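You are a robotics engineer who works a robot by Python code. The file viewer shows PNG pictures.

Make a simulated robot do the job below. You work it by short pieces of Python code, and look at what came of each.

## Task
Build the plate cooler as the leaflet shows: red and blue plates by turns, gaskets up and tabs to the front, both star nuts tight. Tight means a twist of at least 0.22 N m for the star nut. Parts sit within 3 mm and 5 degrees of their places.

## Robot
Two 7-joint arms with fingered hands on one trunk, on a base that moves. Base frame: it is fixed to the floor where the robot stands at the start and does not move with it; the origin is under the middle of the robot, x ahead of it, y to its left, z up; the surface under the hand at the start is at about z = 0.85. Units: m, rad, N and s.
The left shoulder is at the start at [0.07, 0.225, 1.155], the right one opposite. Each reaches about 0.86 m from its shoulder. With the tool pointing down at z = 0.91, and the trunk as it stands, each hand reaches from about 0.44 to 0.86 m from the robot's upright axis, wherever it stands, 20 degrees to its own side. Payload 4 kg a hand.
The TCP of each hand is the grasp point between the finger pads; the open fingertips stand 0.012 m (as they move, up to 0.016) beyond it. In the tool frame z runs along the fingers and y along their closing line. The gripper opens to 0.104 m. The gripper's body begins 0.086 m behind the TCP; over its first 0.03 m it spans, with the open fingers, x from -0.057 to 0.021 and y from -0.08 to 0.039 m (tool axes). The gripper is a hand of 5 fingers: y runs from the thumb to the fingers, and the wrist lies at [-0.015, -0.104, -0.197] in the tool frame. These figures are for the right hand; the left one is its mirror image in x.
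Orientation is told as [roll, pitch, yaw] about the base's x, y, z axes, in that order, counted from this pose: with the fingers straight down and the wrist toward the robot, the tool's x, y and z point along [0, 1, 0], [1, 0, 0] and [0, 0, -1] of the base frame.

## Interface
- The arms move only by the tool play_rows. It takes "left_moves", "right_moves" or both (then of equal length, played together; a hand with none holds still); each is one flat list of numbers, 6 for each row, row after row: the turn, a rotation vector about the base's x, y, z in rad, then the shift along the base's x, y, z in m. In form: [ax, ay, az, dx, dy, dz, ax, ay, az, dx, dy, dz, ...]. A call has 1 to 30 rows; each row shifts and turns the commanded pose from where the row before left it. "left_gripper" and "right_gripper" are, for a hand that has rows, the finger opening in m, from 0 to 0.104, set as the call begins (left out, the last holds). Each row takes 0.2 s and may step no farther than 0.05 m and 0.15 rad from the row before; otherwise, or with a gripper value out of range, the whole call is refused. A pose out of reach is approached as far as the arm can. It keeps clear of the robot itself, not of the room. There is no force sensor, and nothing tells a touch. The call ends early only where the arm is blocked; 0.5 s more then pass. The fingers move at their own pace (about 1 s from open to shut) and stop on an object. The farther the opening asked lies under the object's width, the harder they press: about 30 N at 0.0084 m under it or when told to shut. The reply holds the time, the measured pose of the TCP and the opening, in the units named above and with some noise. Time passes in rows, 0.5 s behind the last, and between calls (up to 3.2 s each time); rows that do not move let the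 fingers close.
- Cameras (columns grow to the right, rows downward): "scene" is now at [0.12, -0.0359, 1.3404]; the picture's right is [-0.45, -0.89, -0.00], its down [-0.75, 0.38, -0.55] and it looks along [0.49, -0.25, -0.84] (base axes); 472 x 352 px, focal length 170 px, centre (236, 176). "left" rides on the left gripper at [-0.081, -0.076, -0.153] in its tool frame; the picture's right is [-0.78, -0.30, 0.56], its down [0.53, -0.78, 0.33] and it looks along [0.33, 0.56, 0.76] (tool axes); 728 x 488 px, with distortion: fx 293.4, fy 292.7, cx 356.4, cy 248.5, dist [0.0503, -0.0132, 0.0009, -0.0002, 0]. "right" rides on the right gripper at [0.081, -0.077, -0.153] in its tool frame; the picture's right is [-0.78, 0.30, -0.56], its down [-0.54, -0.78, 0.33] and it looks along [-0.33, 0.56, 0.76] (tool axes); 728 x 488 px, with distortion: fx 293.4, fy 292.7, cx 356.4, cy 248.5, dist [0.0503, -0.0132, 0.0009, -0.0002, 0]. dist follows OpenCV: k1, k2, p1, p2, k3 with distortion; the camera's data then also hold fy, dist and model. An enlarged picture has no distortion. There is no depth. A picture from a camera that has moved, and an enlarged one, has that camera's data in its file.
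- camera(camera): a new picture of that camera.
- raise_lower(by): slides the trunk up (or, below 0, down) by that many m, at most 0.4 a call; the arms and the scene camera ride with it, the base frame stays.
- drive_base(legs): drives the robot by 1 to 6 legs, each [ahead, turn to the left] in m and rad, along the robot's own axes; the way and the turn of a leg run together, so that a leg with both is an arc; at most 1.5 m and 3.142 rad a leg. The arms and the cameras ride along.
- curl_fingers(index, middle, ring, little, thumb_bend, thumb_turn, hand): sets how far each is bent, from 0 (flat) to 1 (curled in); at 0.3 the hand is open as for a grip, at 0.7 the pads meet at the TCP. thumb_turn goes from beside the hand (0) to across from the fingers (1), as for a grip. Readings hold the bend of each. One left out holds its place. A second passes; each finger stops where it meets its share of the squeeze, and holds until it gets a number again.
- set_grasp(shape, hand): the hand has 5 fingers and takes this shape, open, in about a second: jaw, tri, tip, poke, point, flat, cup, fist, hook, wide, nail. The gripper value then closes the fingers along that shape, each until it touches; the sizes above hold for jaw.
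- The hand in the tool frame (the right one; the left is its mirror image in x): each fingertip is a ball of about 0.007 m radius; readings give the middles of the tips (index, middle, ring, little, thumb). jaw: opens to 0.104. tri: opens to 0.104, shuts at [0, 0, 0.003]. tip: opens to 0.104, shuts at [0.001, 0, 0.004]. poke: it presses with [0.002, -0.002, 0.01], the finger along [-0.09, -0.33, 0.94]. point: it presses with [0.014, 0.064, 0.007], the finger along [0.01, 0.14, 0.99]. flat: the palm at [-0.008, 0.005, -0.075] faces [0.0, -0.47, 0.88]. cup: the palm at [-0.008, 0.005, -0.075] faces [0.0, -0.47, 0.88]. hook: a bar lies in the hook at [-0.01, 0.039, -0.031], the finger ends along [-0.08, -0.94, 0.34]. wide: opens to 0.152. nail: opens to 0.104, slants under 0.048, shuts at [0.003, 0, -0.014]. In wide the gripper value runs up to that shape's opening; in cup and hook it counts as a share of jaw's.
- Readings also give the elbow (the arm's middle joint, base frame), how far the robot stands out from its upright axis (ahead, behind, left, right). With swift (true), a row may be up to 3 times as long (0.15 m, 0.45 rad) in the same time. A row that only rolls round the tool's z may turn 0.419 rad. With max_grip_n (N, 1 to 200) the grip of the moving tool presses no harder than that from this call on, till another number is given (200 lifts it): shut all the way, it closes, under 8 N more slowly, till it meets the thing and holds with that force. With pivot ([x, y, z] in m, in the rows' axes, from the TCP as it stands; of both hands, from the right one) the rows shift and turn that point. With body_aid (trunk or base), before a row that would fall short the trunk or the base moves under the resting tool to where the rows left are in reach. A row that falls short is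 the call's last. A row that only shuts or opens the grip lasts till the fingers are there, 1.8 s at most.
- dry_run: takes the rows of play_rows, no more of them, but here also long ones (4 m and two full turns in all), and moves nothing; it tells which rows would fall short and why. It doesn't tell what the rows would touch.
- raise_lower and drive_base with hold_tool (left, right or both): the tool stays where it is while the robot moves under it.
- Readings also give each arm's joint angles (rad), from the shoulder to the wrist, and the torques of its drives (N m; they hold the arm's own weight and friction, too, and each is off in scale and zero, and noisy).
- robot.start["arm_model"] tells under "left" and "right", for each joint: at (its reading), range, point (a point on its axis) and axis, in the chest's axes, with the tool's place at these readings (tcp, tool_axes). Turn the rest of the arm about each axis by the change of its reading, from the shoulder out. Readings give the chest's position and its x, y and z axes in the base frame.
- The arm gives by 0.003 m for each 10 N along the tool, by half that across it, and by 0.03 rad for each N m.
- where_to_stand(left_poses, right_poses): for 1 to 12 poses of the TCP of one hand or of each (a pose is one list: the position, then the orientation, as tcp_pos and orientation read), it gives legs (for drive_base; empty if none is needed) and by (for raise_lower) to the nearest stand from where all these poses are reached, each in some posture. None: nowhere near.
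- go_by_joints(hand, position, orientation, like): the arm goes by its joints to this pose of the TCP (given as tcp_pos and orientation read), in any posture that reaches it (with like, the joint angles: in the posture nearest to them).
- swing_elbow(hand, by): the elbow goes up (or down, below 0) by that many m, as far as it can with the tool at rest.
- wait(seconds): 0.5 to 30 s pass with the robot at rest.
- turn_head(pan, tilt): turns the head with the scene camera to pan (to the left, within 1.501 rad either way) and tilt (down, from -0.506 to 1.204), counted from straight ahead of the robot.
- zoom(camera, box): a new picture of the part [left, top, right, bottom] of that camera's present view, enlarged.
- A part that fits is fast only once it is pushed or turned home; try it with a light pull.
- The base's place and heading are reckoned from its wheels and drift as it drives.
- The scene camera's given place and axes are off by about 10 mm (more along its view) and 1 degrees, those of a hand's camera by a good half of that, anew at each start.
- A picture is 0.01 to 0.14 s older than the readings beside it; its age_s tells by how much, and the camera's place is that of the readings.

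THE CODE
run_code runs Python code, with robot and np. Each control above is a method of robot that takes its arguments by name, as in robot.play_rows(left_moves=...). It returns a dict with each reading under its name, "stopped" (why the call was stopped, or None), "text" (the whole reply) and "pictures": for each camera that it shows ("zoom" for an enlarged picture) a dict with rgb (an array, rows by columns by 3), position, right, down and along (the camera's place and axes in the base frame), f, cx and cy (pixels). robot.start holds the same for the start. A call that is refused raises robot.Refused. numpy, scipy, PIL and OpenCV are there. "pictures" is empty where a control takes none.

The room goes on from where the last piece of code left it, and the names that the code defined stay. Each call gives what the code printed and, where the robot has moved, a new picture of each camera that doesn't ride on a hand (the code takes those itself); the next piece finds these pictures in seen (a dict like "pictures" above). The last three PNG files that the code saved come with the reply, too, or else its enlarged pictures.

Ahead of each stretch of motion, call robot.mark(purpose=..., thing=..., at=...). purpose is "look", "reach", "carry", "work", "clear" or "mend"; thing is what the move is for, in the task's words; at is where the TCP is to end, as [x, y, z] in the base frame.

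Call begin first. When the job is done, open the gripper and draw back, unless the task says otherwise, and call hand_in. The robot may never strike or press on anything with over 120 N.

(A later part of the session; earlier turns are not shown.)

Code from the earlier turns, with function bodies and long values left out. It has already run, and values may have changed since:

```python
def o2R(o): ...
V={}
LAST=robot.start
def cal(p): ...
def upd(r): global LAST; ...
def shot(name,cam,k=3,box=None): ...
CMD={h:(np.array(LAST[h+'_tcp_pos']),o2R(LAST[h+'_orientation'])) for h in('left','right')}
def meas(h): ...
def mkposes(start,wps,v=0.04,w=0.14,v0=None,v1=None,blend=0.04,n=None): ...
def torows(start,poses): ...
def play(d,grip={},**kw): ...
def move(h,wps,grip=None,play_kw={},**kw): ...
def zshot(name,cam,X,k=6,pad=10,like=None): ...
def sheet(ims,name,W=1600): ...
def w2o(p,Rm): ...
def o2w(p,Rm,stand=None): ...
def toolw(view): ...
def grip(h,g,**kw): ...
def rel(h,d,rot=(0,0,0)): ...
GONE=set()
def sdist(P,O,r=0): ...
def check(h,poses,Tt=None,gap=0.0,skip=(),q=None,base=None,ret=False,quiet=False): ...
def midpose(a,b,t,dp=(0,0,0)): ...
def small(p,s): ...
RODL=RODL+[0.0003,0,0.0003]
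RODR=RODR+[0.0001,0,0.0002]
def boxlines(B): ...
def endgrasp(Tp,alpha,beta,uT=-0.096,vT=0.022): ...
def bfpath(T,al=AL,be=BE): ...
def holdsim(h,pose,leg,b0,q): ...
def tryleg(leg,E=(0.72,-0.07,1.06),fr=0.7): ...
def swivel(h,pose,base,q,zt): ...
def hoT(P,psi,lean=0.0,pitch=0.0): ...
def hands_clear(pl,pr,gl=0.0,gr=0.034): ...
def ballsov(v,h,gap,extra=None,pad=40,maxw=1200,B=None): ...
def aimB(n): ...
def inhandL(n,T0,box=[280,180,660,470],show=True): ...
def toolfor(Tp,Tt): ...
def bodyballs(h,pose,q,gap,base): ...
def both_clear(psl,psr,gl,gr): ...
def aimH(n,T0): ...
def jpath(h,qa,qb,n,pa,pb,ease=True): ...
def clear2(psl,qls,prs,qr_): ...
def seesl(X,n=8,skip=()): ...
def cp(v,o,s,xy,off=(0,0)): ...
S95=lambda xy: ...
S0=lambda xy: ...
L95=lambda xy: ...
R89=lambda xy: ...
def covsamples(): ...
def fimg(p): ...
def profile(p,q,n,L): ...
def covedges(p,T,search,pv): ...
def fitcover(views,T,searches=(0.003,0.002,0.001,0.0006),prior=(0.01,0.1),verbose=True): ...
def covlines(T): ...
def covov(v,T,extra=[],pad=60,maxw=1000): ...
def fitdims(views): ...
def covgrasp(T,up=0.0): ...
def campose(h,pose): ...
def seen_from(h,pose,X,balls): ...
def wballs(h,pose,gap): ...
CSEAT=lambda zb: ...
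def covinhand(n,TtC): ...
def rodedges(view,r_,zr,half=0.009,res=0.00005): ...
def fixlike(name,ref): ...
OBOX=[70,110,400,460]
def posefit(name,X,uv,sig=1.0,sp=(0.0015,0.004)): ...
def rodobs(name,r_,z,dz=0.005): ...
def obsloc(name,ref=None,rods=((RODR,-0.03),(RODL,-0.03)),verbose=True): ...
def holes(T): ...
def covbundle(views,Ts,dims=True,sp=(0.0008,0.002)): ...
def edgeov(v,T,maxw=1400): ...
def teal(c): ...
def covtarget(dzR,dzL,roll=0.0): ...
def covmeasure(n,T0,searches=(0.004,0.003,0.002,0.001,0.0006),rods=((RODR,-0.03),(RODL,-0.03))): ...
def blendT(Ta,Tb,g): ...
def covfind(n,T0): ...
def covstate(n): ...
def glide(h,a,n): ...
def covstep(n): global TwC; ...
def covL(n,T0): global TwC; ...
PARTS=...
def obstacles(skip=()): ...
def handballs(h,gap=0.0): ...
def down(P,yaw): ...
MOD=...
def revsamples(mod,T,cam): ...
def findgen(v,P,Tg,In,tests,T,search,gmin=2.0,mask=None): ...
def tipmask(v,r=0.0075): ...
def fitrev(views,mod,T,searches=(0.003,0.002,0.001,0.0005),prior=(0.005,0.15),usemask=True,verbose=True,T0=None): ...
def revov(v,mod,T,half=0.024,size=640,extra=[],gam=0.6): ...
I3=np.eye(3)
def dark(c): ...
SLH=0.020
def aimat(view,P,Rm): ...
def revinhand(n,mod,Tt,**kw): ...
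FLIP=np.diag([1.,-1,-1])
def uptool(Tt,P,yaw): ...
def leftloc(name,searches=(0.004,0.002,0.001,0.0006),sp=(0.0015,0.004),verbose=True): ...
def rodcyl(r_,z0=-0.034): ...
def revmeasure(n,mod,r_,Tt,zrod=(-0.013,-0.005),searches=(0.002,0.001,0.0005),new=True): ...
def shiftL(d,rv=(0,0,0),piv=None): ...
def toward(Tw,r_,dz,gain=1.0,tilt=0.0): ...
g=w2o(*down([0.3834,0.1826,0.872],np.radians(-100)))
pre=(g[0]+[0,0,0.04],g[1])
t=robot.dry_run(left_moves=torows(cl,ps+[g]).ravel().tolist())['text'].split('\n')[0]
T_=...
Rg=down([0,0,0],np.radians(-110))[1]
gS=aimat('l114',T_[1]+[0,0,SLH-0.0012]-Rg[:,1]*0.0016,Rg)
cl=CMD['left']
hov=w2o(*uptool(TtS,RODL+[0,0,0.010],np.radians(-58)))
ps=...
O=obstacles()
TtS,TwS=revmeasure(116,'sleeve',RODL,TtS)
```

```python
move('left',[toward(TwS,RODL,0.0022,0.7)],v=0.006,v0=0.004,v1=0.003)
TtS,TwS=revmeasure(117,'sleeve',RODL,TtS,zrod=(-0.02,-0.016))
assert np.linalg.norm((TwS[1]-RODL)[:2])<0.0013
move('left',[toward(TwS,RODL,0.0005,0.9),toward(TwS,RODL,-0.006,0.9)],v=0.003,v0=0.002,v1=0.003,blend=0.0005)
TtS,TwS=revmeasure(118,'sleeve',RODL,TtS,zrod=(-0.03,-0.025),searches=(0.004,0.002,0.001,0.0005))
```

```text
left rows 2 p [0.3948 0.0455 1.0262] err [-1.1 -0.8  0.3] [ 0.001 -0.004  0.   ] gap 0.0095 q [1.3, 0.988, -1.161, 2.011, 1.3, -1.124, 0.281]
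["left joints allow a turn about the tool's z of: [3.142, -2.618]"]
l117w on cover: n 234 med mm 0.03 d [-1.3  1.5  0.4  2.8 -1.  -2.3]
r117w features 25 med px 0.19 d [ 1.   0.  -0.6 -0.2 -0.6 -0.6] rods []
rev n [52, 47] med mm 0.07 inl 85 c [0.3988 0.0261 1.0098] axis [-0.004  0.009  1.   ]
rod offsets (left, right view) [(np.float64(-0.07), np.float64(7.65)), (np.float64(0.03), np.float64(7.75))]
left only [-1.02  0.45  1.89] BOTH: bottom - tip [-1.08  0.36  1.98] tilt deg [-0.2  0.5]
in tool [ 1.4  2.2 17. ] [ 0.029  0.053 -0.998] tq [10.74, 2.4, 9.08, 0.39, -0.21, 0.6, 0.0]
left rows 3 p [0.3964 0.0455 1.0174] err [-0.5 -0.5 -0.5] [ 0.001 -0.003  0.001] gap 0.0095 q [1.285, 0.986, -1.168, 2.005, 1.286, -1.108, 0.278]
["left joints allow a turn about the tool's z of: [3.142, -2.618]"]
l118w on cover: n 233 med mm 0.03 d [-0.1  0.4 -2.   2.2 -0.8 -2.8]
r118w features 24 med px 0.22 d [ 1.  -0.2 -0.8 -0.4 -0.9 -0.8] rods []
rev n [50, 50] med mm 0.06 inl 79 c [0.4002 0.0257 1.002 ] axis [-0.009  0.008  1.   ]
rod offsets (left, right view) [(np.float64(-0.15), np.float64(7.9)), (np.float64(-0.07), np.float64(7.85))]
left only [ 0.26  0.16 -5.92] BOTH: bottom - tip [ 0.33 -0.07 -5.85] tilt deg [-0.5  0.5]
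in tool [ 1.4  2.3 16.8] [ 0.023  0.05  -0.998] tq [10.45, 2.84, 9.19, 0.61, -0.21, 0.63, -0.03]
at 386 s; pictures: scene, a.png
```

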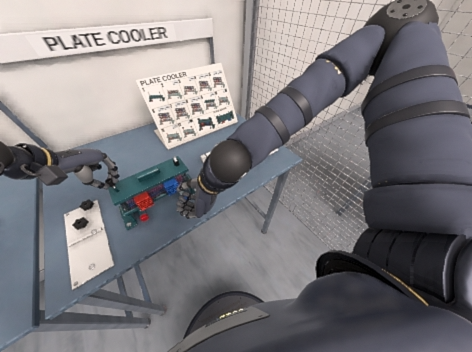

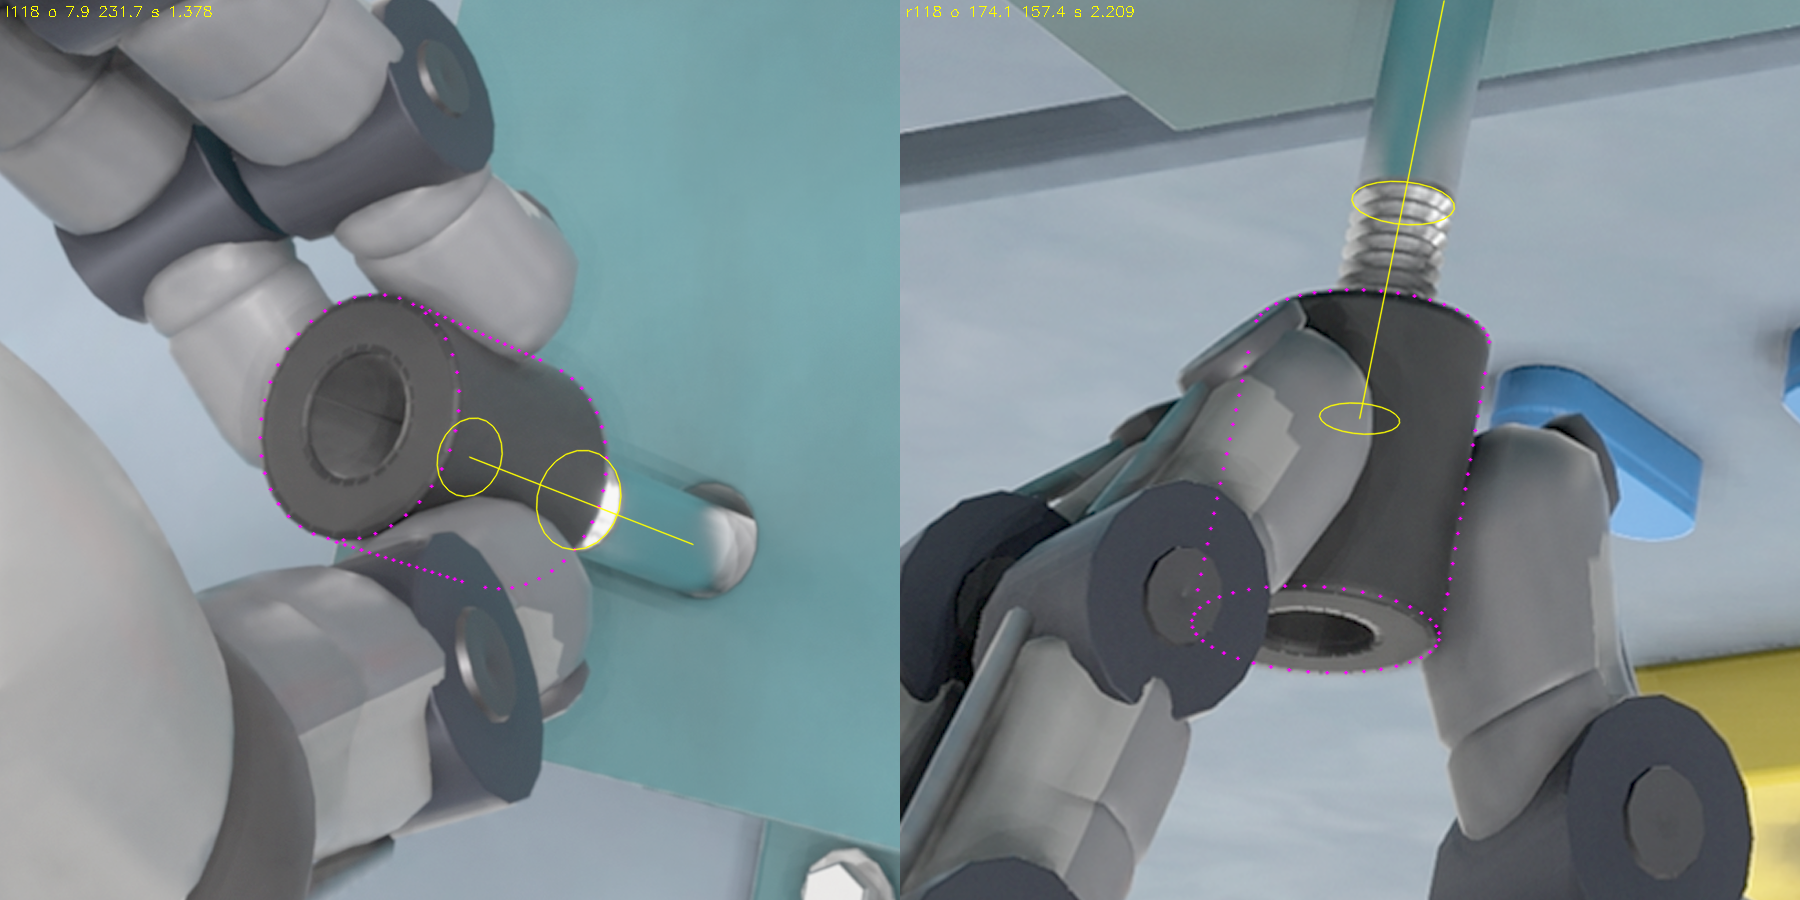

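```python
move('left',[shiftL([-0.0001,0,-0.028])],v=0.009,v0=0.004,v1=0.003)
TtS,TwS=revmeasure(119,'sleeve',RODL,TtS,zrod=(-0.01,-0.004))
assert (TwS[1]-RODL)[2]<-0.0325
PARTS['sl1']=([RODL[0],RODL[1],0.9838],[.009,.009,.0102]);GONE.discard('sl1')
cl=CMD['left'];W1=np.array([0.4027,0.1469,0.8621]);pre=w2o(*down(W1+[0,0,0.05],np.radians(-14)));g=w2o(*down(W1+[0,0,-0.002],np.radians(-14)))
ps=mkposes(cl,[(cl[0]+[0,0,0.05],cl[1]),(np.array([0.398,0.15,1.03]),midpose(cl,g,0.6)[1]),(pre[0]+[0,0.004,0.04],g[1]),pre],blend=0.035,v=0.04,v0=0.012)
qg=check('left',ps+[g],None,gap=0.032,skip=('w1','trib'));check('left',[pre],None,gap=0.104,q=qg);t=robot.dry_run(left_moves=torows(cl,ps+[g]).ravel().tolist())['text'].split('\n')[0];print(t)
```

```text
left rows 4 p [0.3964 0.0472 0.9905] err [-0.4  1.3  0.6] [-0.001 -0.005  0.001] gap 0.0095 q [1.229, 0.997, -1.187, 2.011, 1.232, -1.054, 0.281]
["left joints allow a turn about the tool's z of: [3.142, -2.618]"]
l119w on cover: n 178 med mm 0.02 d [-0.8  1.  -1.2  0.9 -2.4 -1.5]
r119w features 24 med px 0.20 d [ 1.  -0.1 -0.7 -0.4 -0.7 -0.8] rods []
rev n [48, 55] med mm 0.10 inl 83 c [0.3999 0.0265 0.9752] axis [-0.014 -0.008  1.   ]
rod offsets (left, right view) [(np.float64(-0.2), np.float64(7.6)), (np.float64(2.23), np.float64(7.95))]
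left only [  0.46   0.4  -33.01] BOTH: bottom - tip [  0.04   0.75 -32.56] tilt deg [-0.8 -0.5]
in tool [ 1.5  2.1 16.8] [ 0.012  0.063 -0.998] tq [9.63, 3.69, 8.6, 1.45, -0.18, 0.29, 0.06]
rows 11 near: [('hand', 'trayp', -4, 10), ('hand', 'nut2', -3, 10), ('hand', 'table', -2, 10), ('hand', 'sl1', 7, 0), ('hand', 'rodL', 8, 0), ('hand', 'cov', 22, 0), ('hand', 'handle', 29, 0), ('hand', 'stack', 34, 0), ('hand', 'nut1', 46, 10)]
  ik err max 0.0000 margin 0.34 q end [ 0.95  1.17 -1.31  2.08  0.62 -1.08  1.15]
rows 1 near: [('hand', 'nut2', 27, 0), ('hand', 'nut1', 43, 0), ('hand', 'trayp', 48, 0)]
  ik err max 0.0000 margin 0.37 q end [ 1.04  1.2  -1.25  2.14  0.75 -1.18  1.1 ]
every row is in reach
at 387 s; pictures: scene, a.png
```

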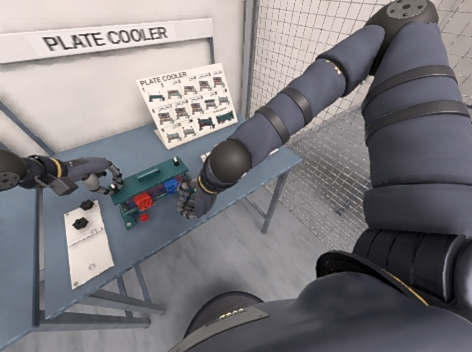

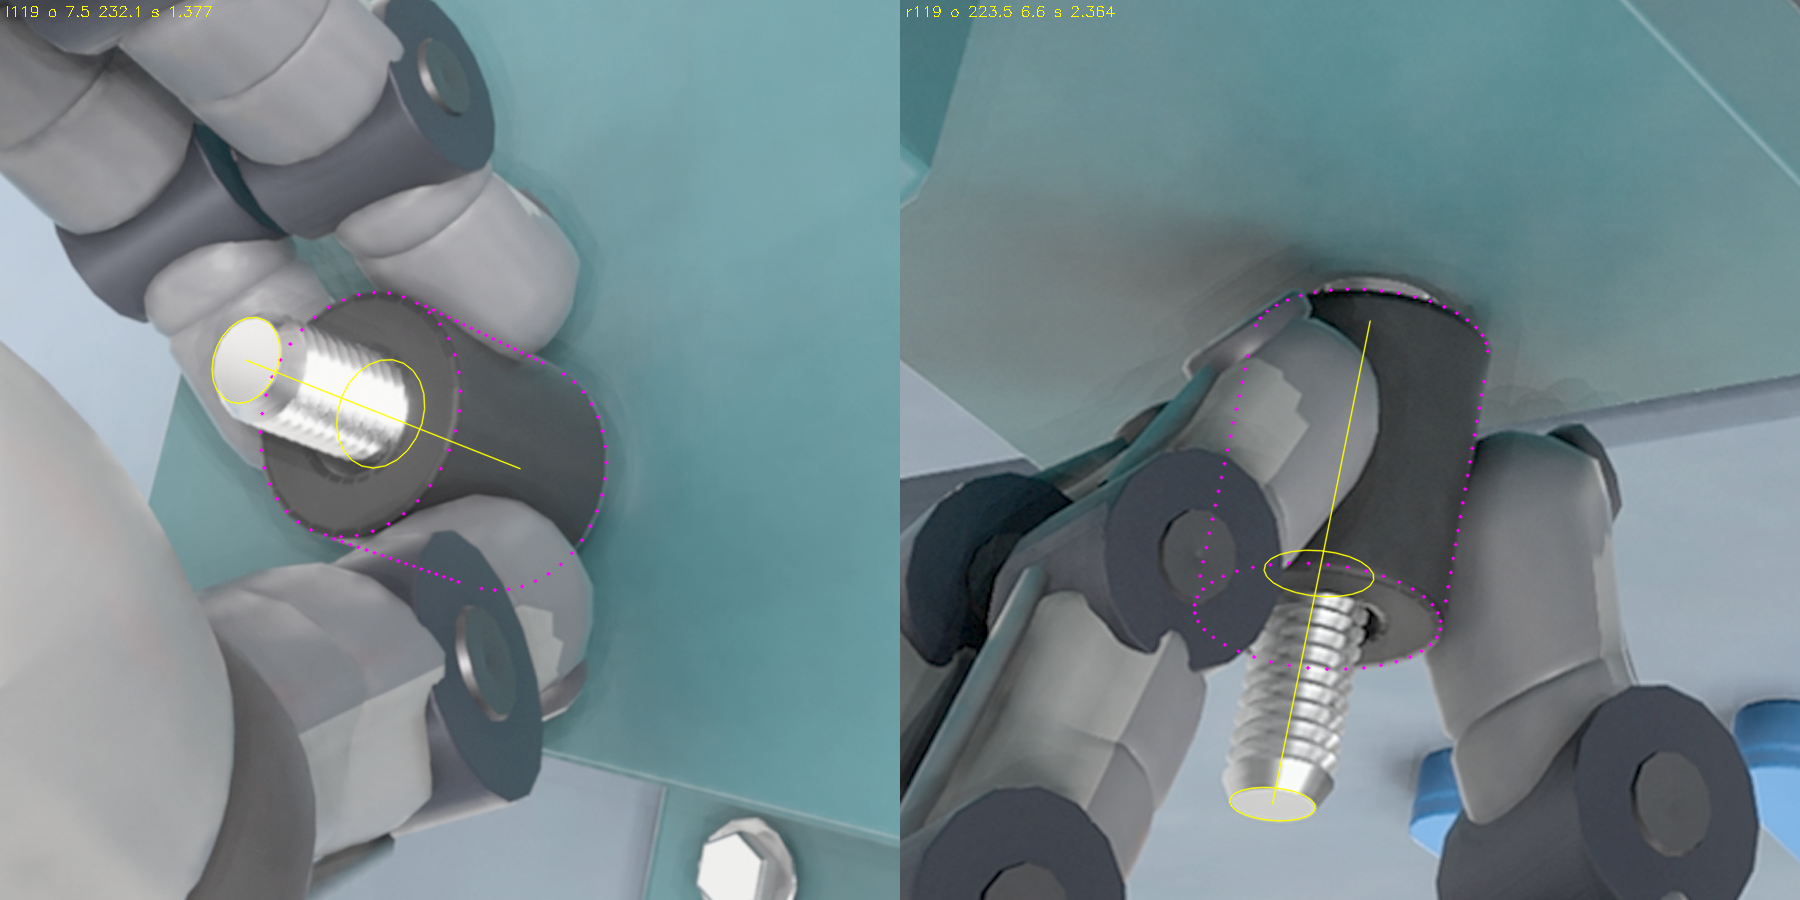

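```python
robot.mark(purpose='clear',thing='sleeve 2',at=(cl[0]+[0,0,0.05]).tolist())
a=rel('left',[0,0,-0.0015]);play({'left':[a,a]},{'left':0.032})
cl=CMD['left'];pre=w2o(*down(W1+[0,0,0.05],np.radians(-20)))
ps=mkposes(cl,[(cl[0]+[0,0,0.05],cl[1]),(np.array([0.398,0.15,1.03]),midpose(cl,pre,0.6)[1]),(pre[0]+[0,0.004,0.04],pre[1]),pre],blend=0.035,v=0.04,v0=0.012)
robot.mark(purpose='reach',thing='washer 1',at=w2o(W1,I3)[0].tolist())
play({'left':ps})
r=upd(robot.set_grasp(shape='nail',hand='left'));print(r['left_fingertips'],r['left_bend'],r['left_finger_gap'],r['text'][-300:])
shot('l120w','left',3,[250,60,728,488]);shot('l120','left',6,[300,250,480,420])
shot('r120','right',4,OBOX);obsloc('r120',rods=((RODR,-0.008),(RODL,-0.008)))
sheet([small(V['l120w'],0.6),revov('r120','sleeve',(I3,np.array([RODL[0],RODL[1],0.9737])),half=0.04,size=700)],'a.png',1700)
```

```text
left rows 2 p [0.396  0.0461 0.9891] err [-0.8  0.2  0.7] [-0.001 -0.002  0.001] gap 0.0186 q [1.223, 0.995, -1.189, 2.009, 1.229, -1.052, 0.279]
["left joints allow a turn about the tool's z of: [3.142, -2.618]"]
left rows 10 p [0.3991 0.1639 0.9109] err [ 0.  -1.1 -1.2] [ 0.     0.    -0.005] gap 0.0331 q [0.998, 1.218, -1.218, 2.126, 0.791, -1.098, 0.965]
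["left joints allow a turn about the tool's z of: [3.665, -2.094]"]
[[-0.0014, 0.0584, 0.0022], [0.0088, -0.0041, -0.0447], [0.0249, -0.0075, -0.0548], [0.0372, -0.0076, -0.0627], [-0.0012, -0.0596, 0.0017]] [0.3, 0.91, 0.95, 0.96, 0.33, 0.97] 0.1035 62]
trunk travel left (down, up): [-0.692, 0.248]
robot x, y, heading: [-0.1587, 0.0223, -0.268]
stands out: [0.566, 0.27, 0.601, 0.457]
chest position: [-0.1565, 0.0233, 1.1985]
chest axes: [[0.9654, -0.2607, -0.0001], [0.2607, 0.9654, -0.0001], [0.0001, 0.0001, 1.0]]
head pan, tilt: [-0.398, 0.85]
r120 features 21 med px 0.30 d [ 0.9 -0.2 -0.7 -0.3 -0.6 -0.8] rods [0.0, 0.25]
at 391 s; pictures: scene, a.png
```

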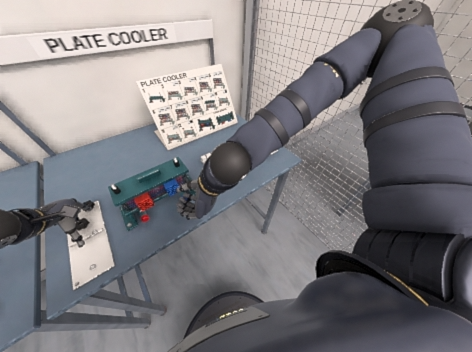

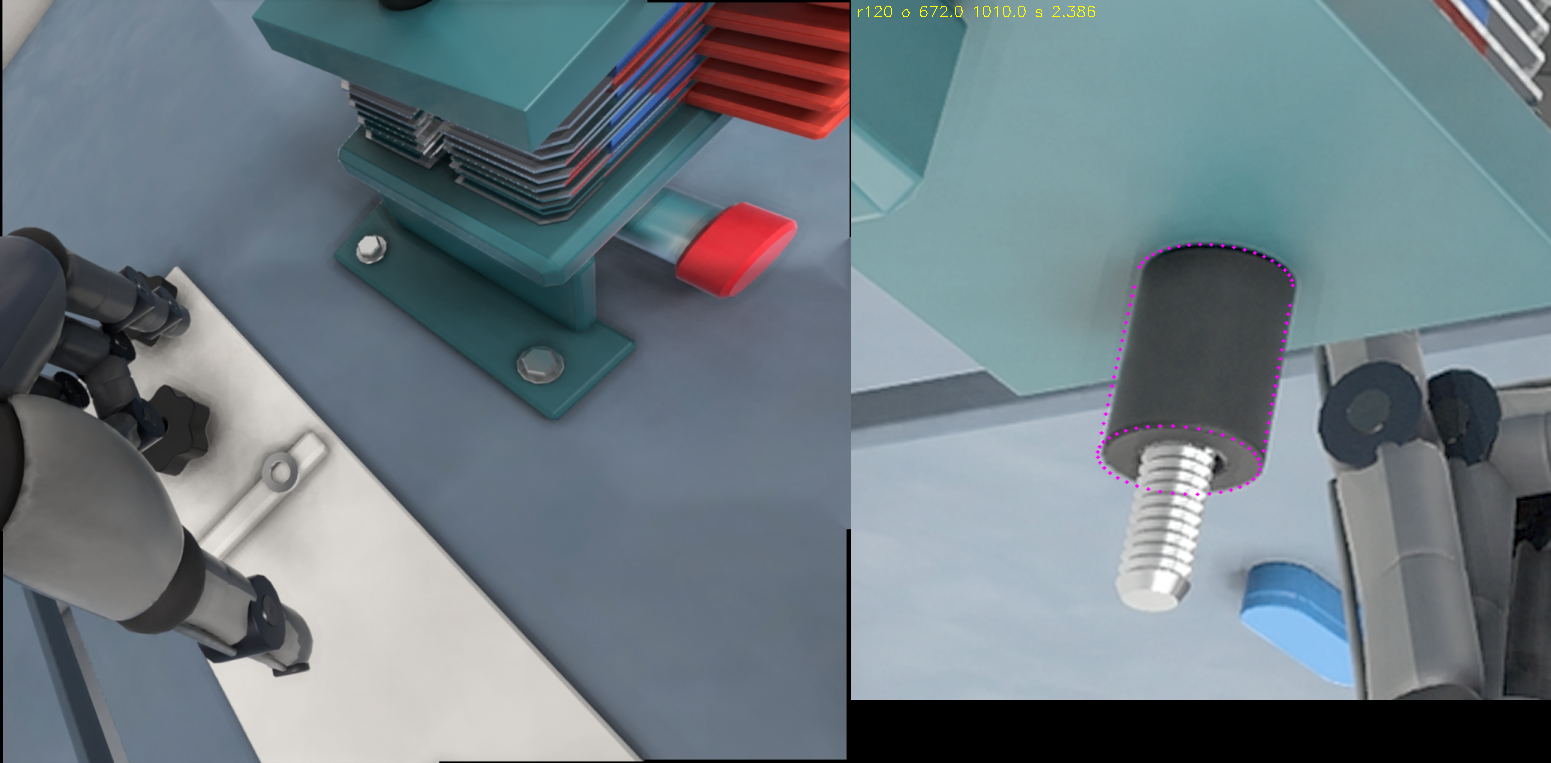

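```python
WT=0.0016
MOD['washer']=dict(circ=[(0.0079,WT,'top',-1,None),(0.0043,WT,'top',1,None)],cyl=[])
def tipmask(v,r=0.0075):
    st=V[v]['st'];F=np.array(st['left_fingertips']);p,Rm=toolw(v) if V[v]['cam']=='left' else o2w(np.array(st['left_tcp_pos']),o2R(st['left_orientation']));B=[]
    for k in((0,4) if st['left_shape']=='nail' else (0,1,4)):
        d=np.array([0,0.45 if k<4 else -0.45,-0.9])
        for s in(0,0.006,0.012,0.018):B.append(list(p+Rm@(F[k]+d*s))+[r])
    return np.array(B)
Tw1,s=fitrev(['l120'],'washer',(I3,W1-[0,0,0.0008]),searches=(0.003,0.002,0.001,0.0005),prior=(np.array([0.005,0.005,0.0002]),0.002))
Rg=o2w(*CMD['left'])[1];a=aimat('l120',Tw1[1]+[0,0,0.022]+Rg[:,0]*0.002,Rg)
ps=mkposes(CMD['left'],[a],v=0.008,v0=0.006,v1=0.005);play({'left':ps},{'left':0.026});print(LAST['left_fingertips'],LAST['left_bend'])
shot('l121','left',6,[290,230,480,420])
Tw1,s=fitrev(['l121'],'washer',Tw1,searches=(0.003,0.002,0.001,0.0005),prior=(np.array([0.005,0.005,0.0002]),0.002))
def tipcircles(v,ks=(0,4),r=0.007):
    st=V[v]['st'];F=np.array(st['left_fingertips']);p,Rm=toolw(v) if V[v]['cam']=='left' else o2w(np.array(st['left_tcp_pos']),o2R(st['left_orientation']));q=cal(V[v]);t=np.linspace(0,2*np.pi,30);L=[]
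    for k in ks:
        X=p+Rm@F[k];d=X-q['position'];d/=np.linalg.norm(d);a=np.cross(d,[0,0,1.]);a/=np.linalg.norm(a);b=np.cross(d,a);L.append(X+r*(np.cos(t)[:,None]*a+np.sin(t)[:,None]*b))
    return L
sheet([revov('l120','washer',Tw1,half=0.03,size=700),revov('l121','washer',Tw1,half=0.05,size=1100,extra=tipcircles('l121'))],'a.png',1900)
```

```text
rev n [74] med mm 0.11 inl 51 c [0.4029 0.1468 0.8612] axis [ 0.001 -0.     1.   ]
to go [ -0.4   2.6 -28.4]
left rows 4 p [0.3982 0.169  0.8838] err [-0.4  1.4  0.1] [-0.001 -0.002 -0.005] gap 0.0326 q [0.984, 1.22, -1.286, 2.101, 0.726, -1.03, 0.998]
["left joints allow a turn about the tool's z of: [3.665, -2.094]"]
[[-0.0018, 0.0203, -0.0141], [0.0078, -0.0037, -0.0466], [0.0249, -0.0075, -0.0548], [0.0372, -0.0076, -0.0627], [-0.0028, -0.0228, -0.0146]] [0.71, 0.93, 0.95, 0.96, 0.45, 1.0]
rev n [78] med mm 0.12 inl 55 c [0.4011 0.1454 0.8611] axis [ 0.001 -0.     1.   ]
at 393 s; pictures: scene, a.png
```

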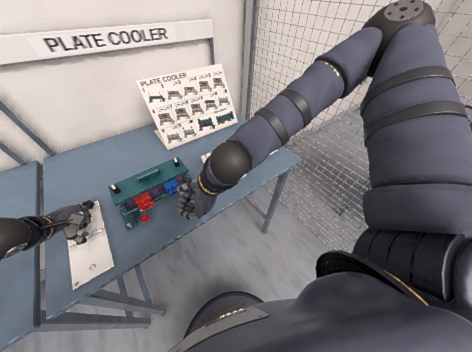

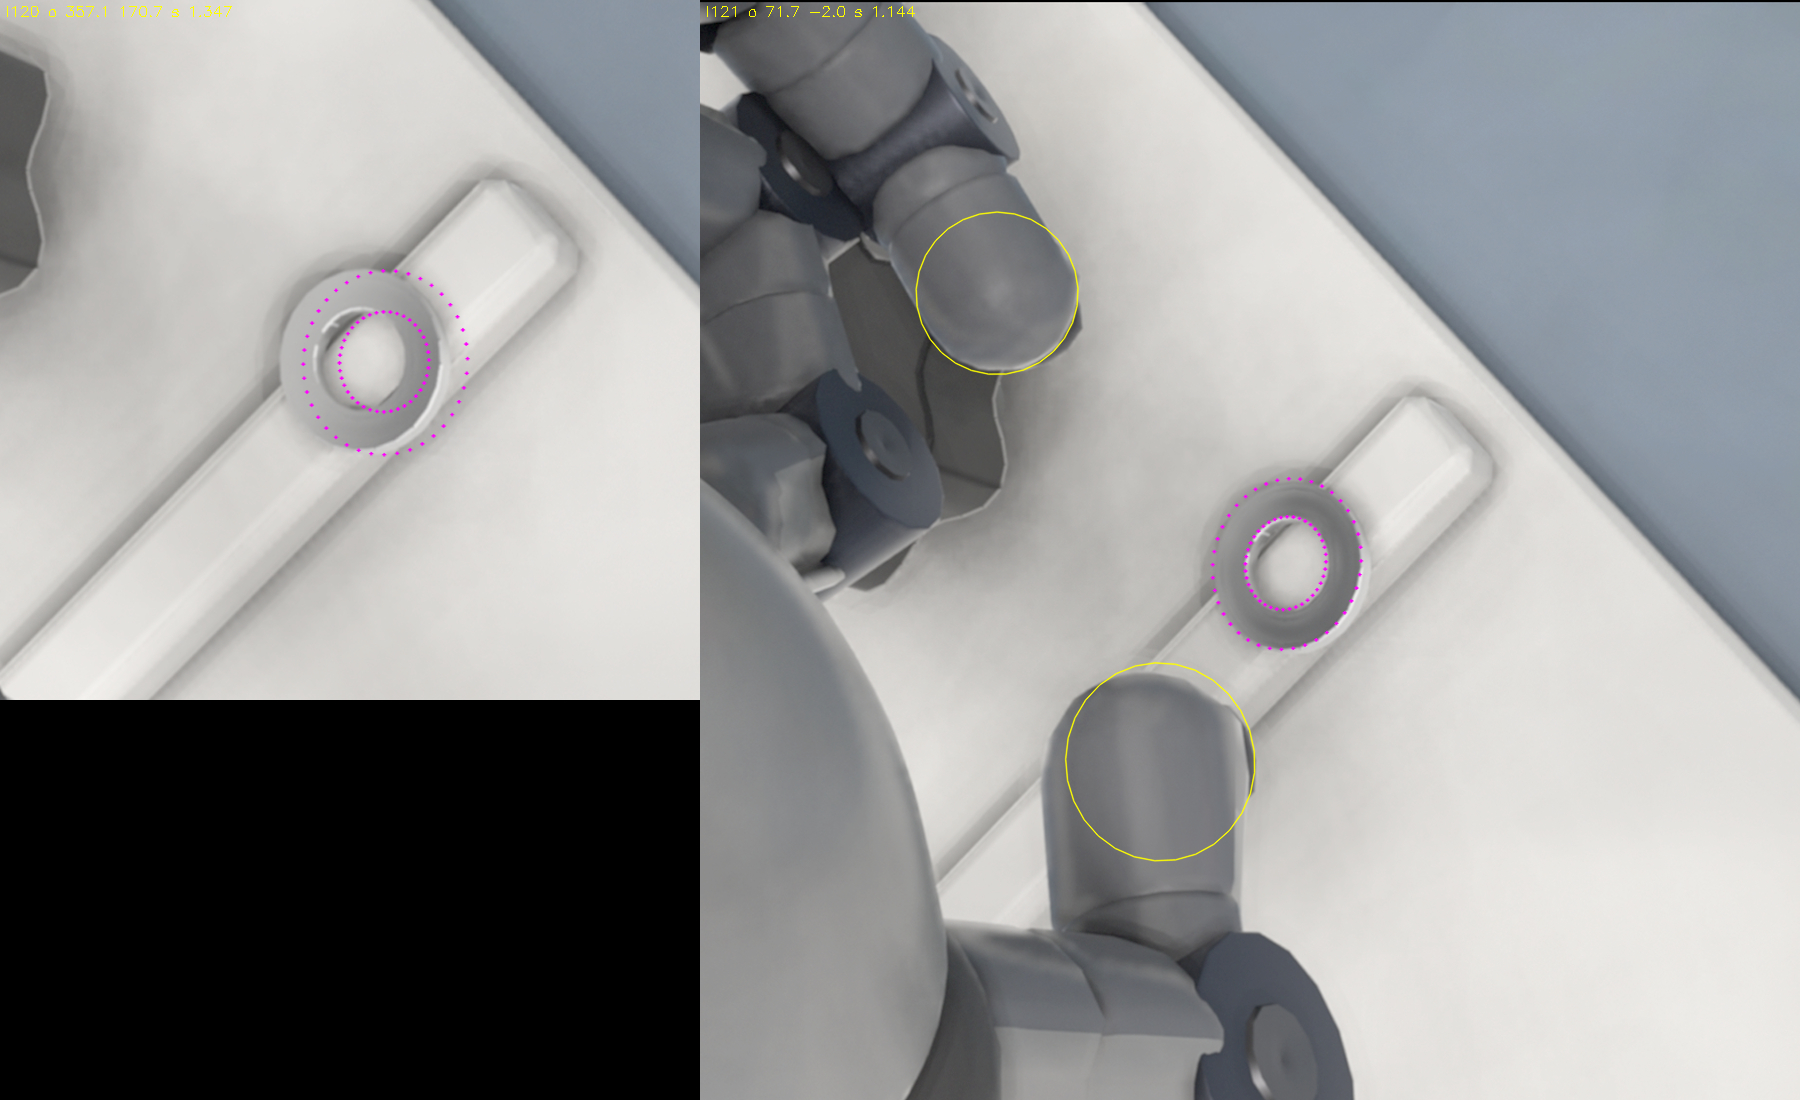

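```python
shot('r121w','right',3,OBOX);obsloc('r121w',rods=())
zshot('r121','right',np.array([W1+[0,0,0.07],W1-[0,0,0.01]]),6,pad=25);fixlike('r121','r121w')
shot('s121','scene',6,[40,170,130,250])
sheet([revov('r121','washer',Tw1,half=0.06,size=900,extra=tipcircles('r121')),revov('s121','washer',Tw1,half=0.07,size=900,extra=tipcircles('s121'))],'a.png',1900)
```

```text
r121w features 22 med px 0.28 d [ 0.9 -0.1 -0.7 -0.3 -0.5 -0.4] rods []
at 393 s; pictures: a.png
```

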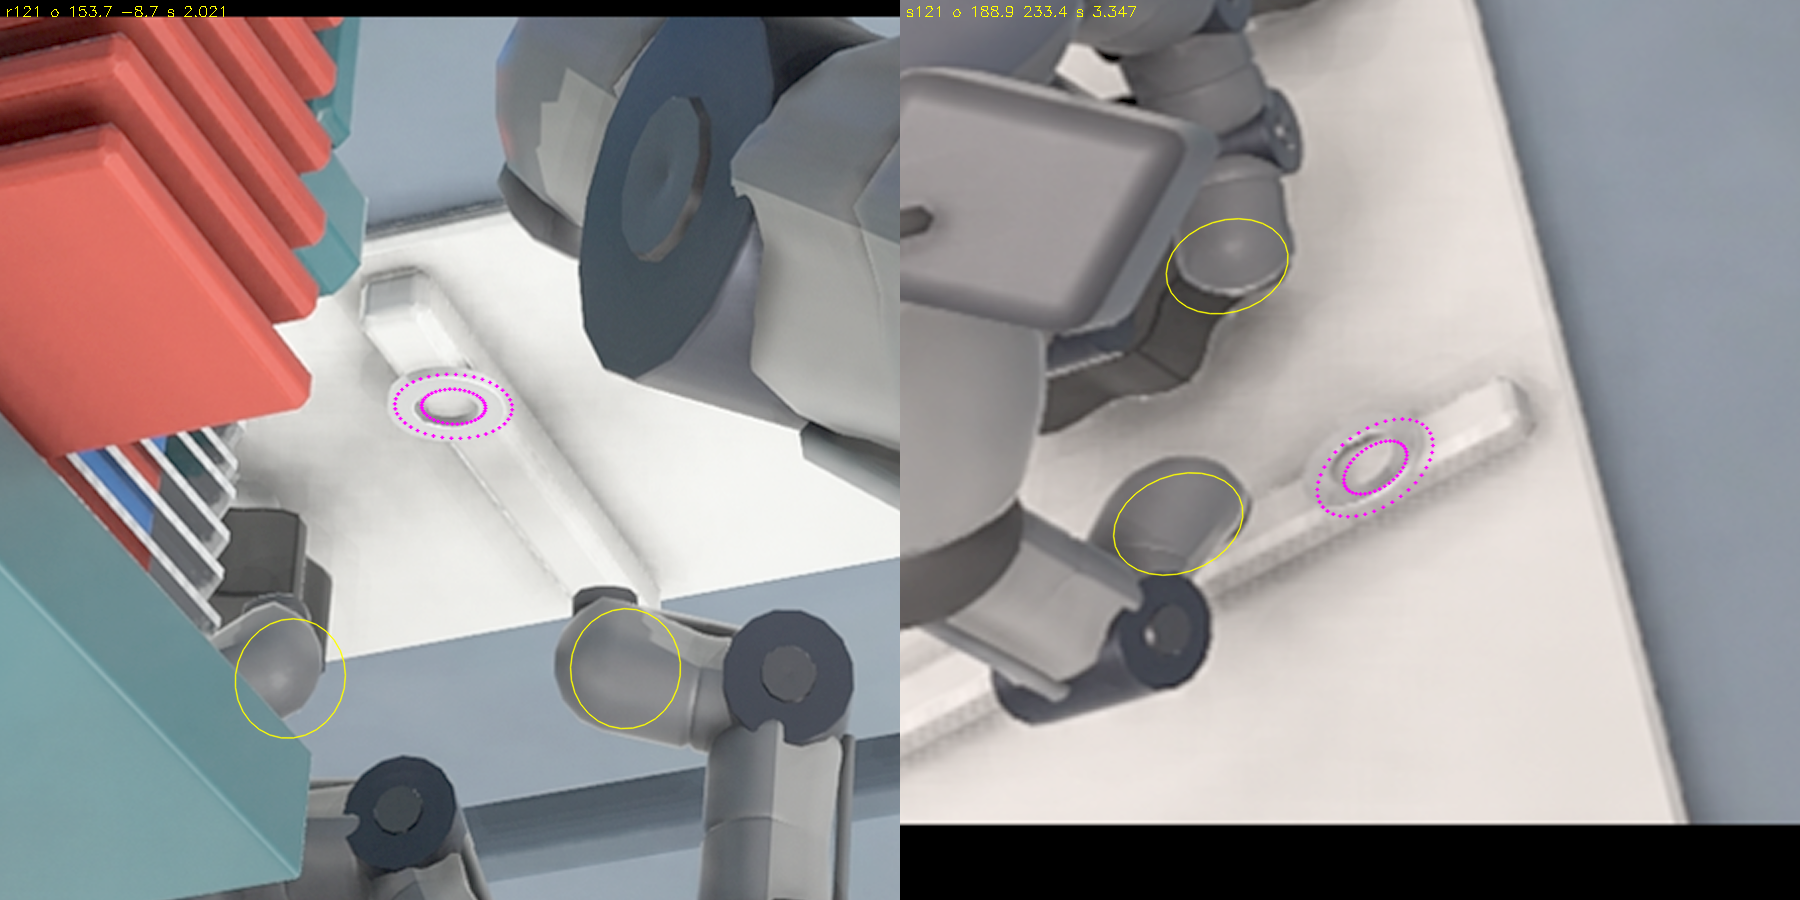

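```python
PC=np.array([-0.0023,-0.0005,-0.0143])
gW=aimat('l121',Tw1[1]+[0,0,0.0008+0.0012]-Rg@PC,Rg)
move('left',[gW],v=0.012,v0=0.008,v1=0.004)
print(LAST['left_fingertips'],LAST['left_joint torques'])
def both(n,X,mod,T,box=[300,215,440,380],half=0.03,fit=True,prior=(0.003,0.01),searches=(0.003,0.002,0.001,0.0005),ks=(0,4)):
    a,b='l%s'%n,'r%s'%n
    shot(a,'left',6,box);shot(b+'w','right',3,OBOX);obsloc(b+'w',rods=(),verbose=False);zshot(b,'right',np.array([X+[0,0,0.03],X-[0,0,0.02]]),6,pad=20);fixlike(b,b+'w')
    if fit:
        T,s=fitrev([a],mod,T,searches,prior=prior);tl=toolw(a);print('in tool',np.round(tl[1].T@(T[1]-tl[0])*1e3,1),np.round(tl[1].T@T[0][:,2],3))
    sheet([revov(v,mod,T,half=half,size=900,extra=tipcircles(v,ks)) for v in(a,b)],'a.png',1900);return T
Tw1=both(122,W1,'washer',Tw1,prior=(np.array([0.005,0.005,0.0003]),0.003))
```

```text
to go [  0.3  -1.  -33.9]
left rows 4 p [0.3975 0.1666 0.8499] err [-1.4 -0.   0.1] [ 0.002  0.    -0.002] gap 0.0254 q [0.918, 1.187, -1.309, 2.056, 0.637, -0.979, 1.038]
["left joints allow a turn about the tool's z of: [3.665, -2.094]"]
[[-0.0014, 0.0198, -0.0131], [0.0078, -0.0037, -0.0466], [0.0249, -0.0075, -0.0548], [0.0356, -0.0088, -0.0616], [-0.0019, -0.0214, -0.0143]] [7.86, 6.37, 8.51, 2.85, -0.48, 0.32, 0.07]
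rev n [79] med mm 0.05 inl 70 c [0.4005 0.1453 0.861 ] axis [0.001 0.    1.   ]
in tool [ -1.1  -0.4 -11.2] [ 0.002  0.004 -1.   ]
at 394 s; pictures: scene, a.png
```

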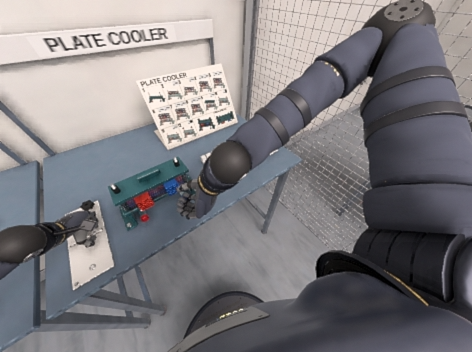

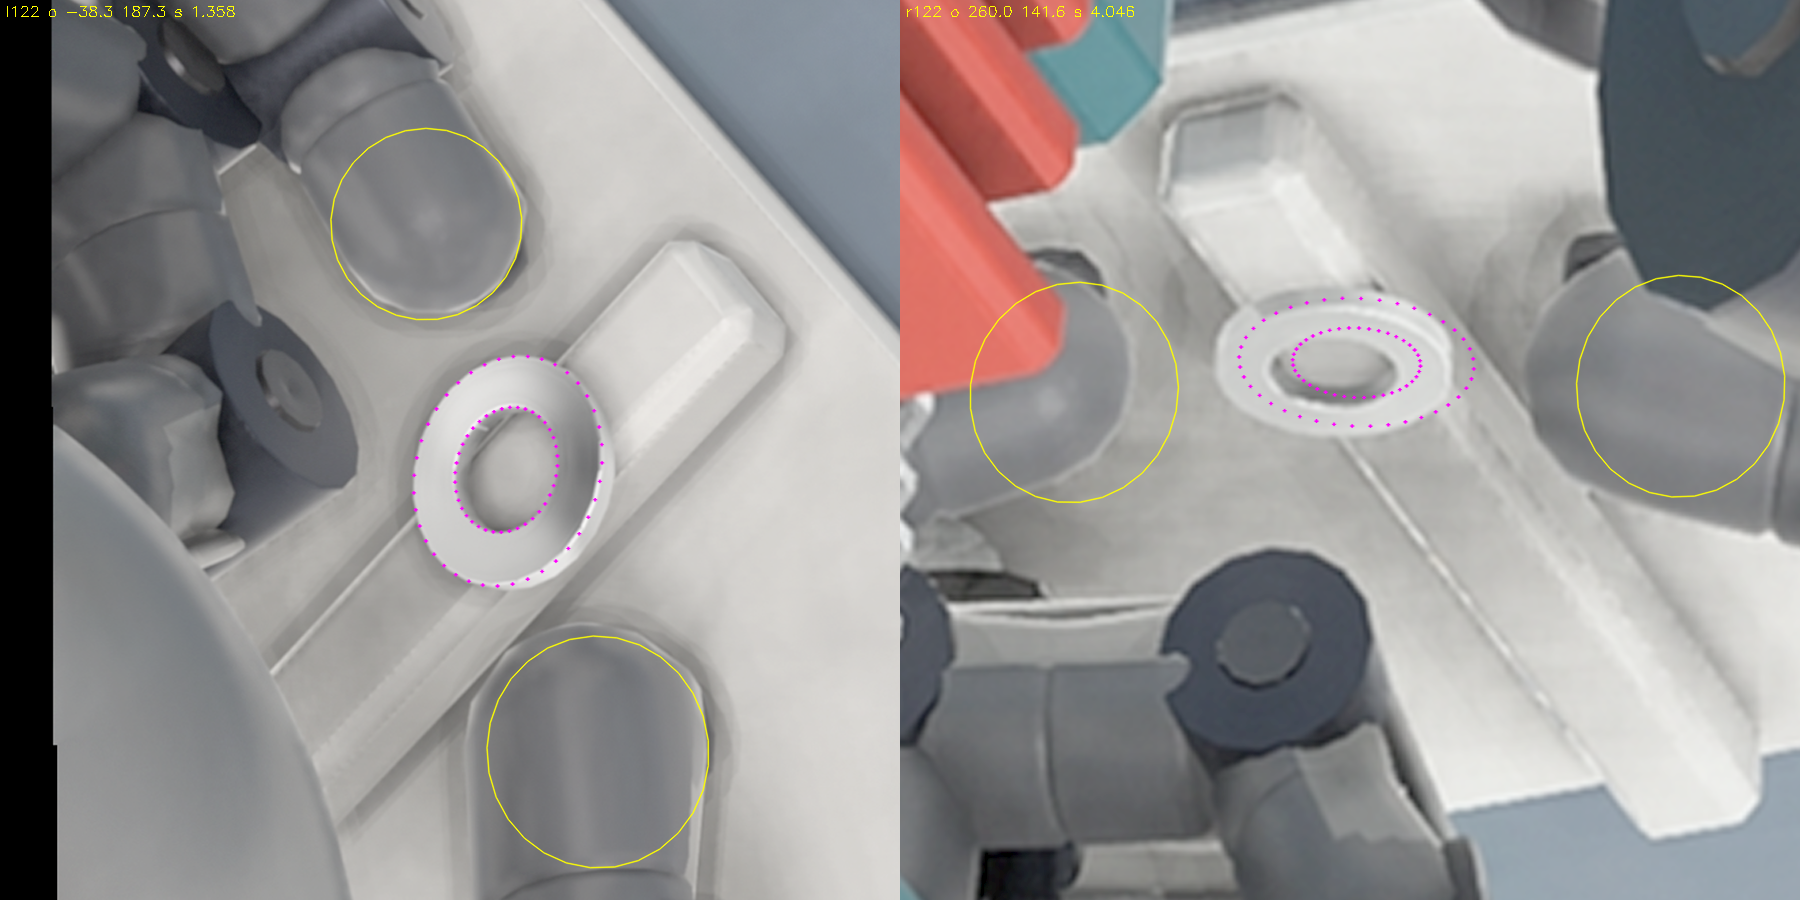

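```python
a=shiftL([0,0,-0.0011]+Rg[:,0]*0.0005);play({'left':[a]})
grip('left',0.0,max_grip_n=5);GONE.add('w1')
robot.mark(purpose='carry',thing='washer 1',at=w2o(RODR+[0,0,-0.025],I3)[0].tolist())
move('left',[rel('left',[0,0,0.03])],v=0.008,v0=0.005,v1=0.008)
print(LAST['left_fingertips'])
tl=o2w(*meas('left'));TtW=(FLIP,np.array([-0.0016,-0.0005,-0.0123]))
Tw1=both(123,tl[0],'washer',(tl[1]@TtW[0],tl[0]+tl[1]@TtW[1]),prior=(0.001,0.2))
```

```text
left rows 1 p [0.3988 0.1665 0.8502] err [-0.3 -0.6  1.5] [ 0.001  0.001 -0.004] gap 0.0254 q [0.916, 1.187, -1.309, 2.053, 0.637, -0.974, 1.037]
["left joints allow a turn about the tool's z of: [3.665, -2.094]"]
left rows 1 p [0.3989 0.1663 0.8502] err [-0.2 -0.8  1.5] [ 0.001  0.001 -0.004] gap 0.0088 q [0.916, 1.187, -1.309, 2.051, 0.637, -0.976, 1.037]
["left joints allow a turn about the tool's z of: [3.665, -2.094]"]
tips [[-0.0032, 0.0105, -0.0133], [0.009, -0.0041, -0.0517], [0.0243, -0.0067, -0.0607], [0.0366, -0.008, -0.0663], [-0.002, -0.0139, -0.0154]] bend [0.74, 0.96, 0.98, 0.99, 0.5, 1.0]
left rows 4 p [0.3995 0.1656 0.8802] err [ 0.4 -1.5  1.5] [ 0.001  0.001 -0.004] gap 0.0083 q [0.963, 1.208, -1.274, 2.091, 0.714, -1.03, 1.0]
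["left joints allow a turn about the tool's z of: [3.665, -2.094]"]
[[-0.0032, 0.0105, -0.0133], [0.0092, -0.003, -0.057], [0.0248, -0.0051, -0.064], [0.0374, -0.0071, -0.069], [-0.002, -0.0139, -0.0154]]
rev n [61] med mm 0.08 inl 57 c [0.4015 0.1456 0.8933] axis [0.054 0.032 0.998]
in tool [ -2.6  -1.7 -14.2] [ 0.052  0.039 -0.998]
at 397 s; pictures: scene, a.png
```

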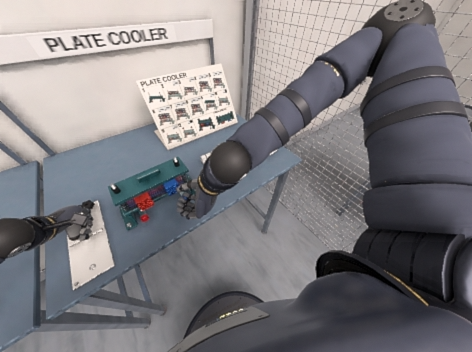

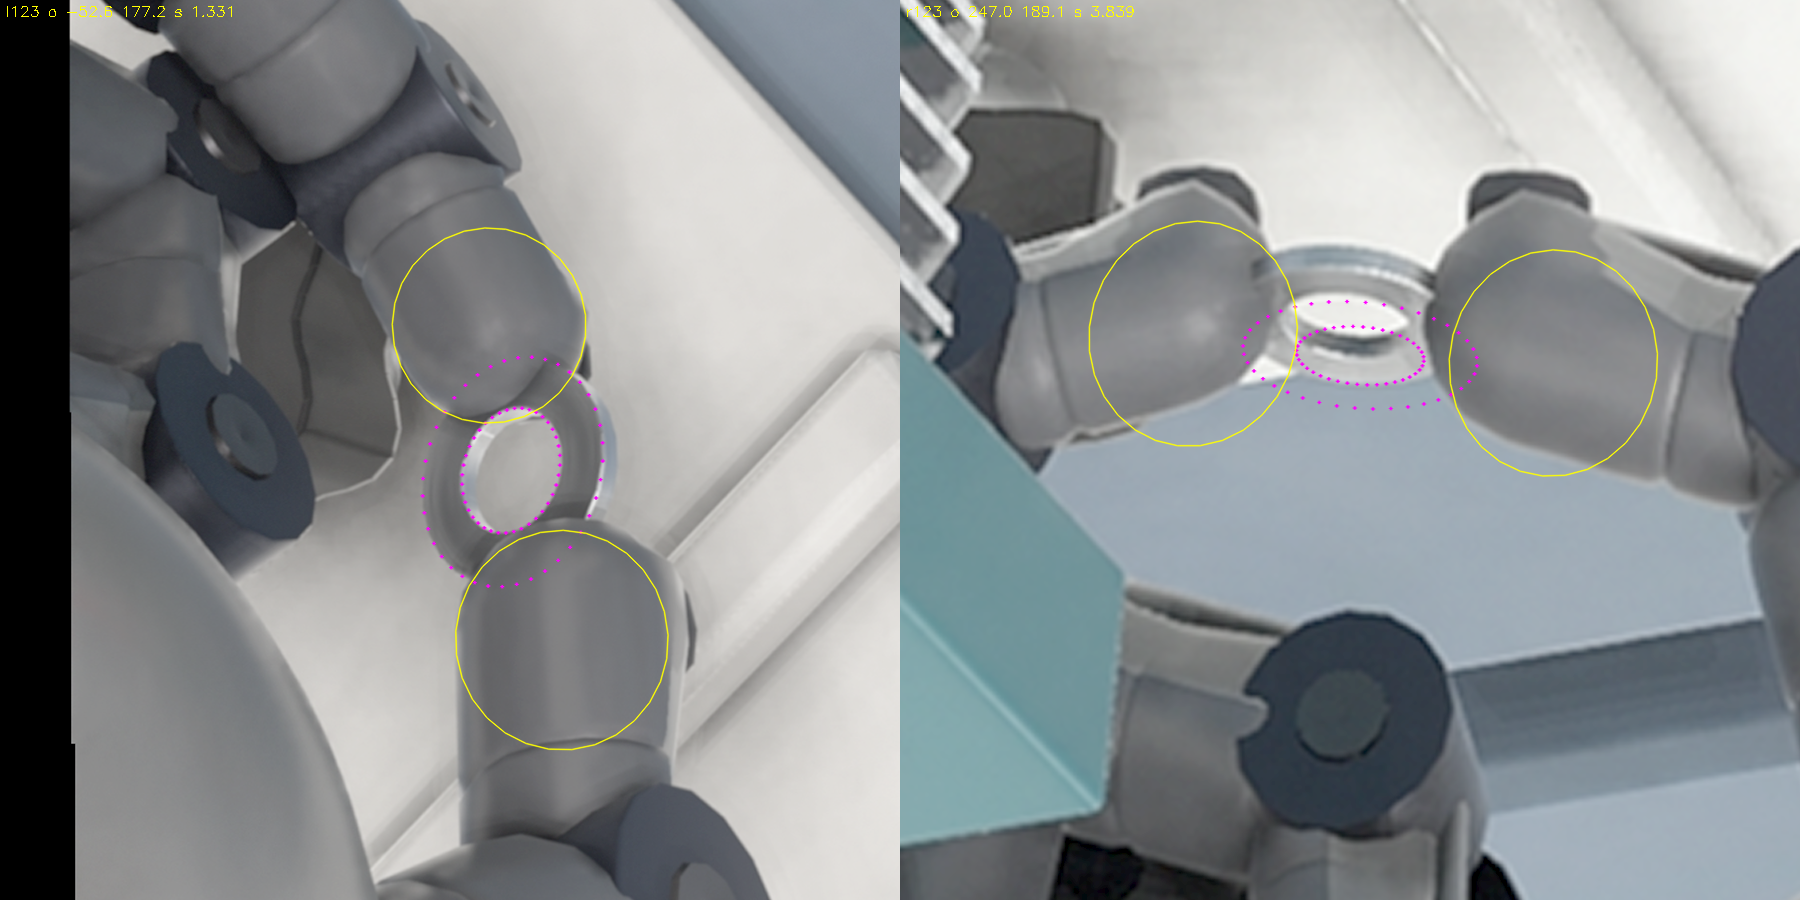

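```python
tl=toolw('l123');TtW=(tl[1].T@Tw1[0],tl[1].T@(Tw1[1]-tl[0]))
robot.mark(purpose='carry',thing='washer 1',at=w2o(RODL+[0,0,-0.02],I3)[0].tolist())
cl=CMD['left'];hov=w2o(*uptool(TtW,RODL+[0,0,0.014],np.radians(-42)))
ps=mkposes(cl,[(cl[0]+[0.0,-0.005,0.145],midpose(cl,hov,0.6)[1]),(hov[0]+[0,0.02,0.03],hov[1]),hov],blend=0.05,v=0.035,v0=0.012,v1=0.008)
check('left',ps,None,gap=0.016);t=robot.dry_run(left_moves=torows(cl,ps).ravel().tolist())['text'].split('\n')[0];print(t)
print(np.round([o2w(*p_)[0]+o2w(*p_)[1]@TtW[1] for p_ in ps],3))
```

```text
rows 10 near: [('hand', 'rodL', 0, 9), ('hand', 'sl1', 2, 9), ('hand', 'nut2', 16, 0), ('hand', 'cov', 23, 9), ('hand', 'trib', 25, 0), ('hand', 'trayp', 32, 0), ('hand', 'stack', 34, 9), ('hand', 'table', 35, 0), ('hand', 'handle', 37, 9)]
  ik err max 0.0000 margin 0.36 q end [ 1.29  0.93 -1.22  2.06  1.03 -1.24  0.66]
every row is in reach
[[0.4   0.147 0.911]
 [0.4   0.146 0.941]
 [0.4   0.144 0.976]
 [0.399 0.143 1.01 ]
 [0.399 0.127 1.039]
 [0.4   0.094 1.045]
 [0.4   0.065 1.049]
 [0.4   0.044 1.043]
 [0.4   0.032 1.031]
 [0.4   0.026 1.022]]
at 397 s; pictures: scene
```

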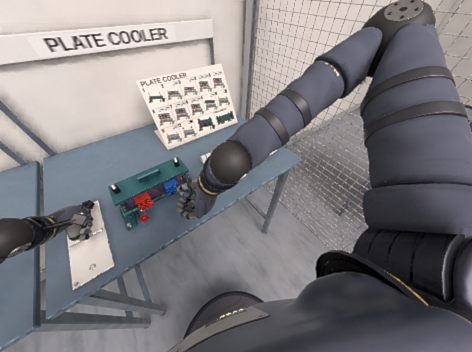

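```python
play({'left':ps})
TtW,TwW=revmeasure(124,'washer',RODL,TtW)
```

```text
left rows 10 p [0.4037 0.0448 1.0078] err [-0.  -0.2 -0. ] [-0.004  0.     0.003] gap 0.0083 q [1.295, 0.932, -1.216, 2.053, 1.031, -1.237, 0.663]
["left joints allow a turn about the tool's z of: [3.491, -2.618]"]
l124w on cover: n 191 med mm 0.02 d [-1.2  1.2  0.7  3.9 -3.4 -1.1]
r124w features 26 med px 0.21 d [ 1.  -0.1 -0.7 -0.4 -1.  -0.9] rods []
rev n [48, 33] med mm 0.09 inl 56 c [0.4013 0.0253 1.0213] axis [0.072 0.108 0.991]
rod offsets (left, right view) [(np.float64(-0.47), np.float64(7.95)), (np.float64(0.15), np.float64(7.6))]
left only [ 0.56 -0.45 14.26] BOTH: bottom - tip [ 1.4  -0.49 13.48] tilt deg [4.1 6.2]
in tool [ -2.4  -1.3 -13.9] [ 0.179  0.026 -0.984] tq [10.36, 2.51, 9.04, 0.91, -0.47, 0.52, 0.08]
at 400 s; pictures: scene, a.png
```

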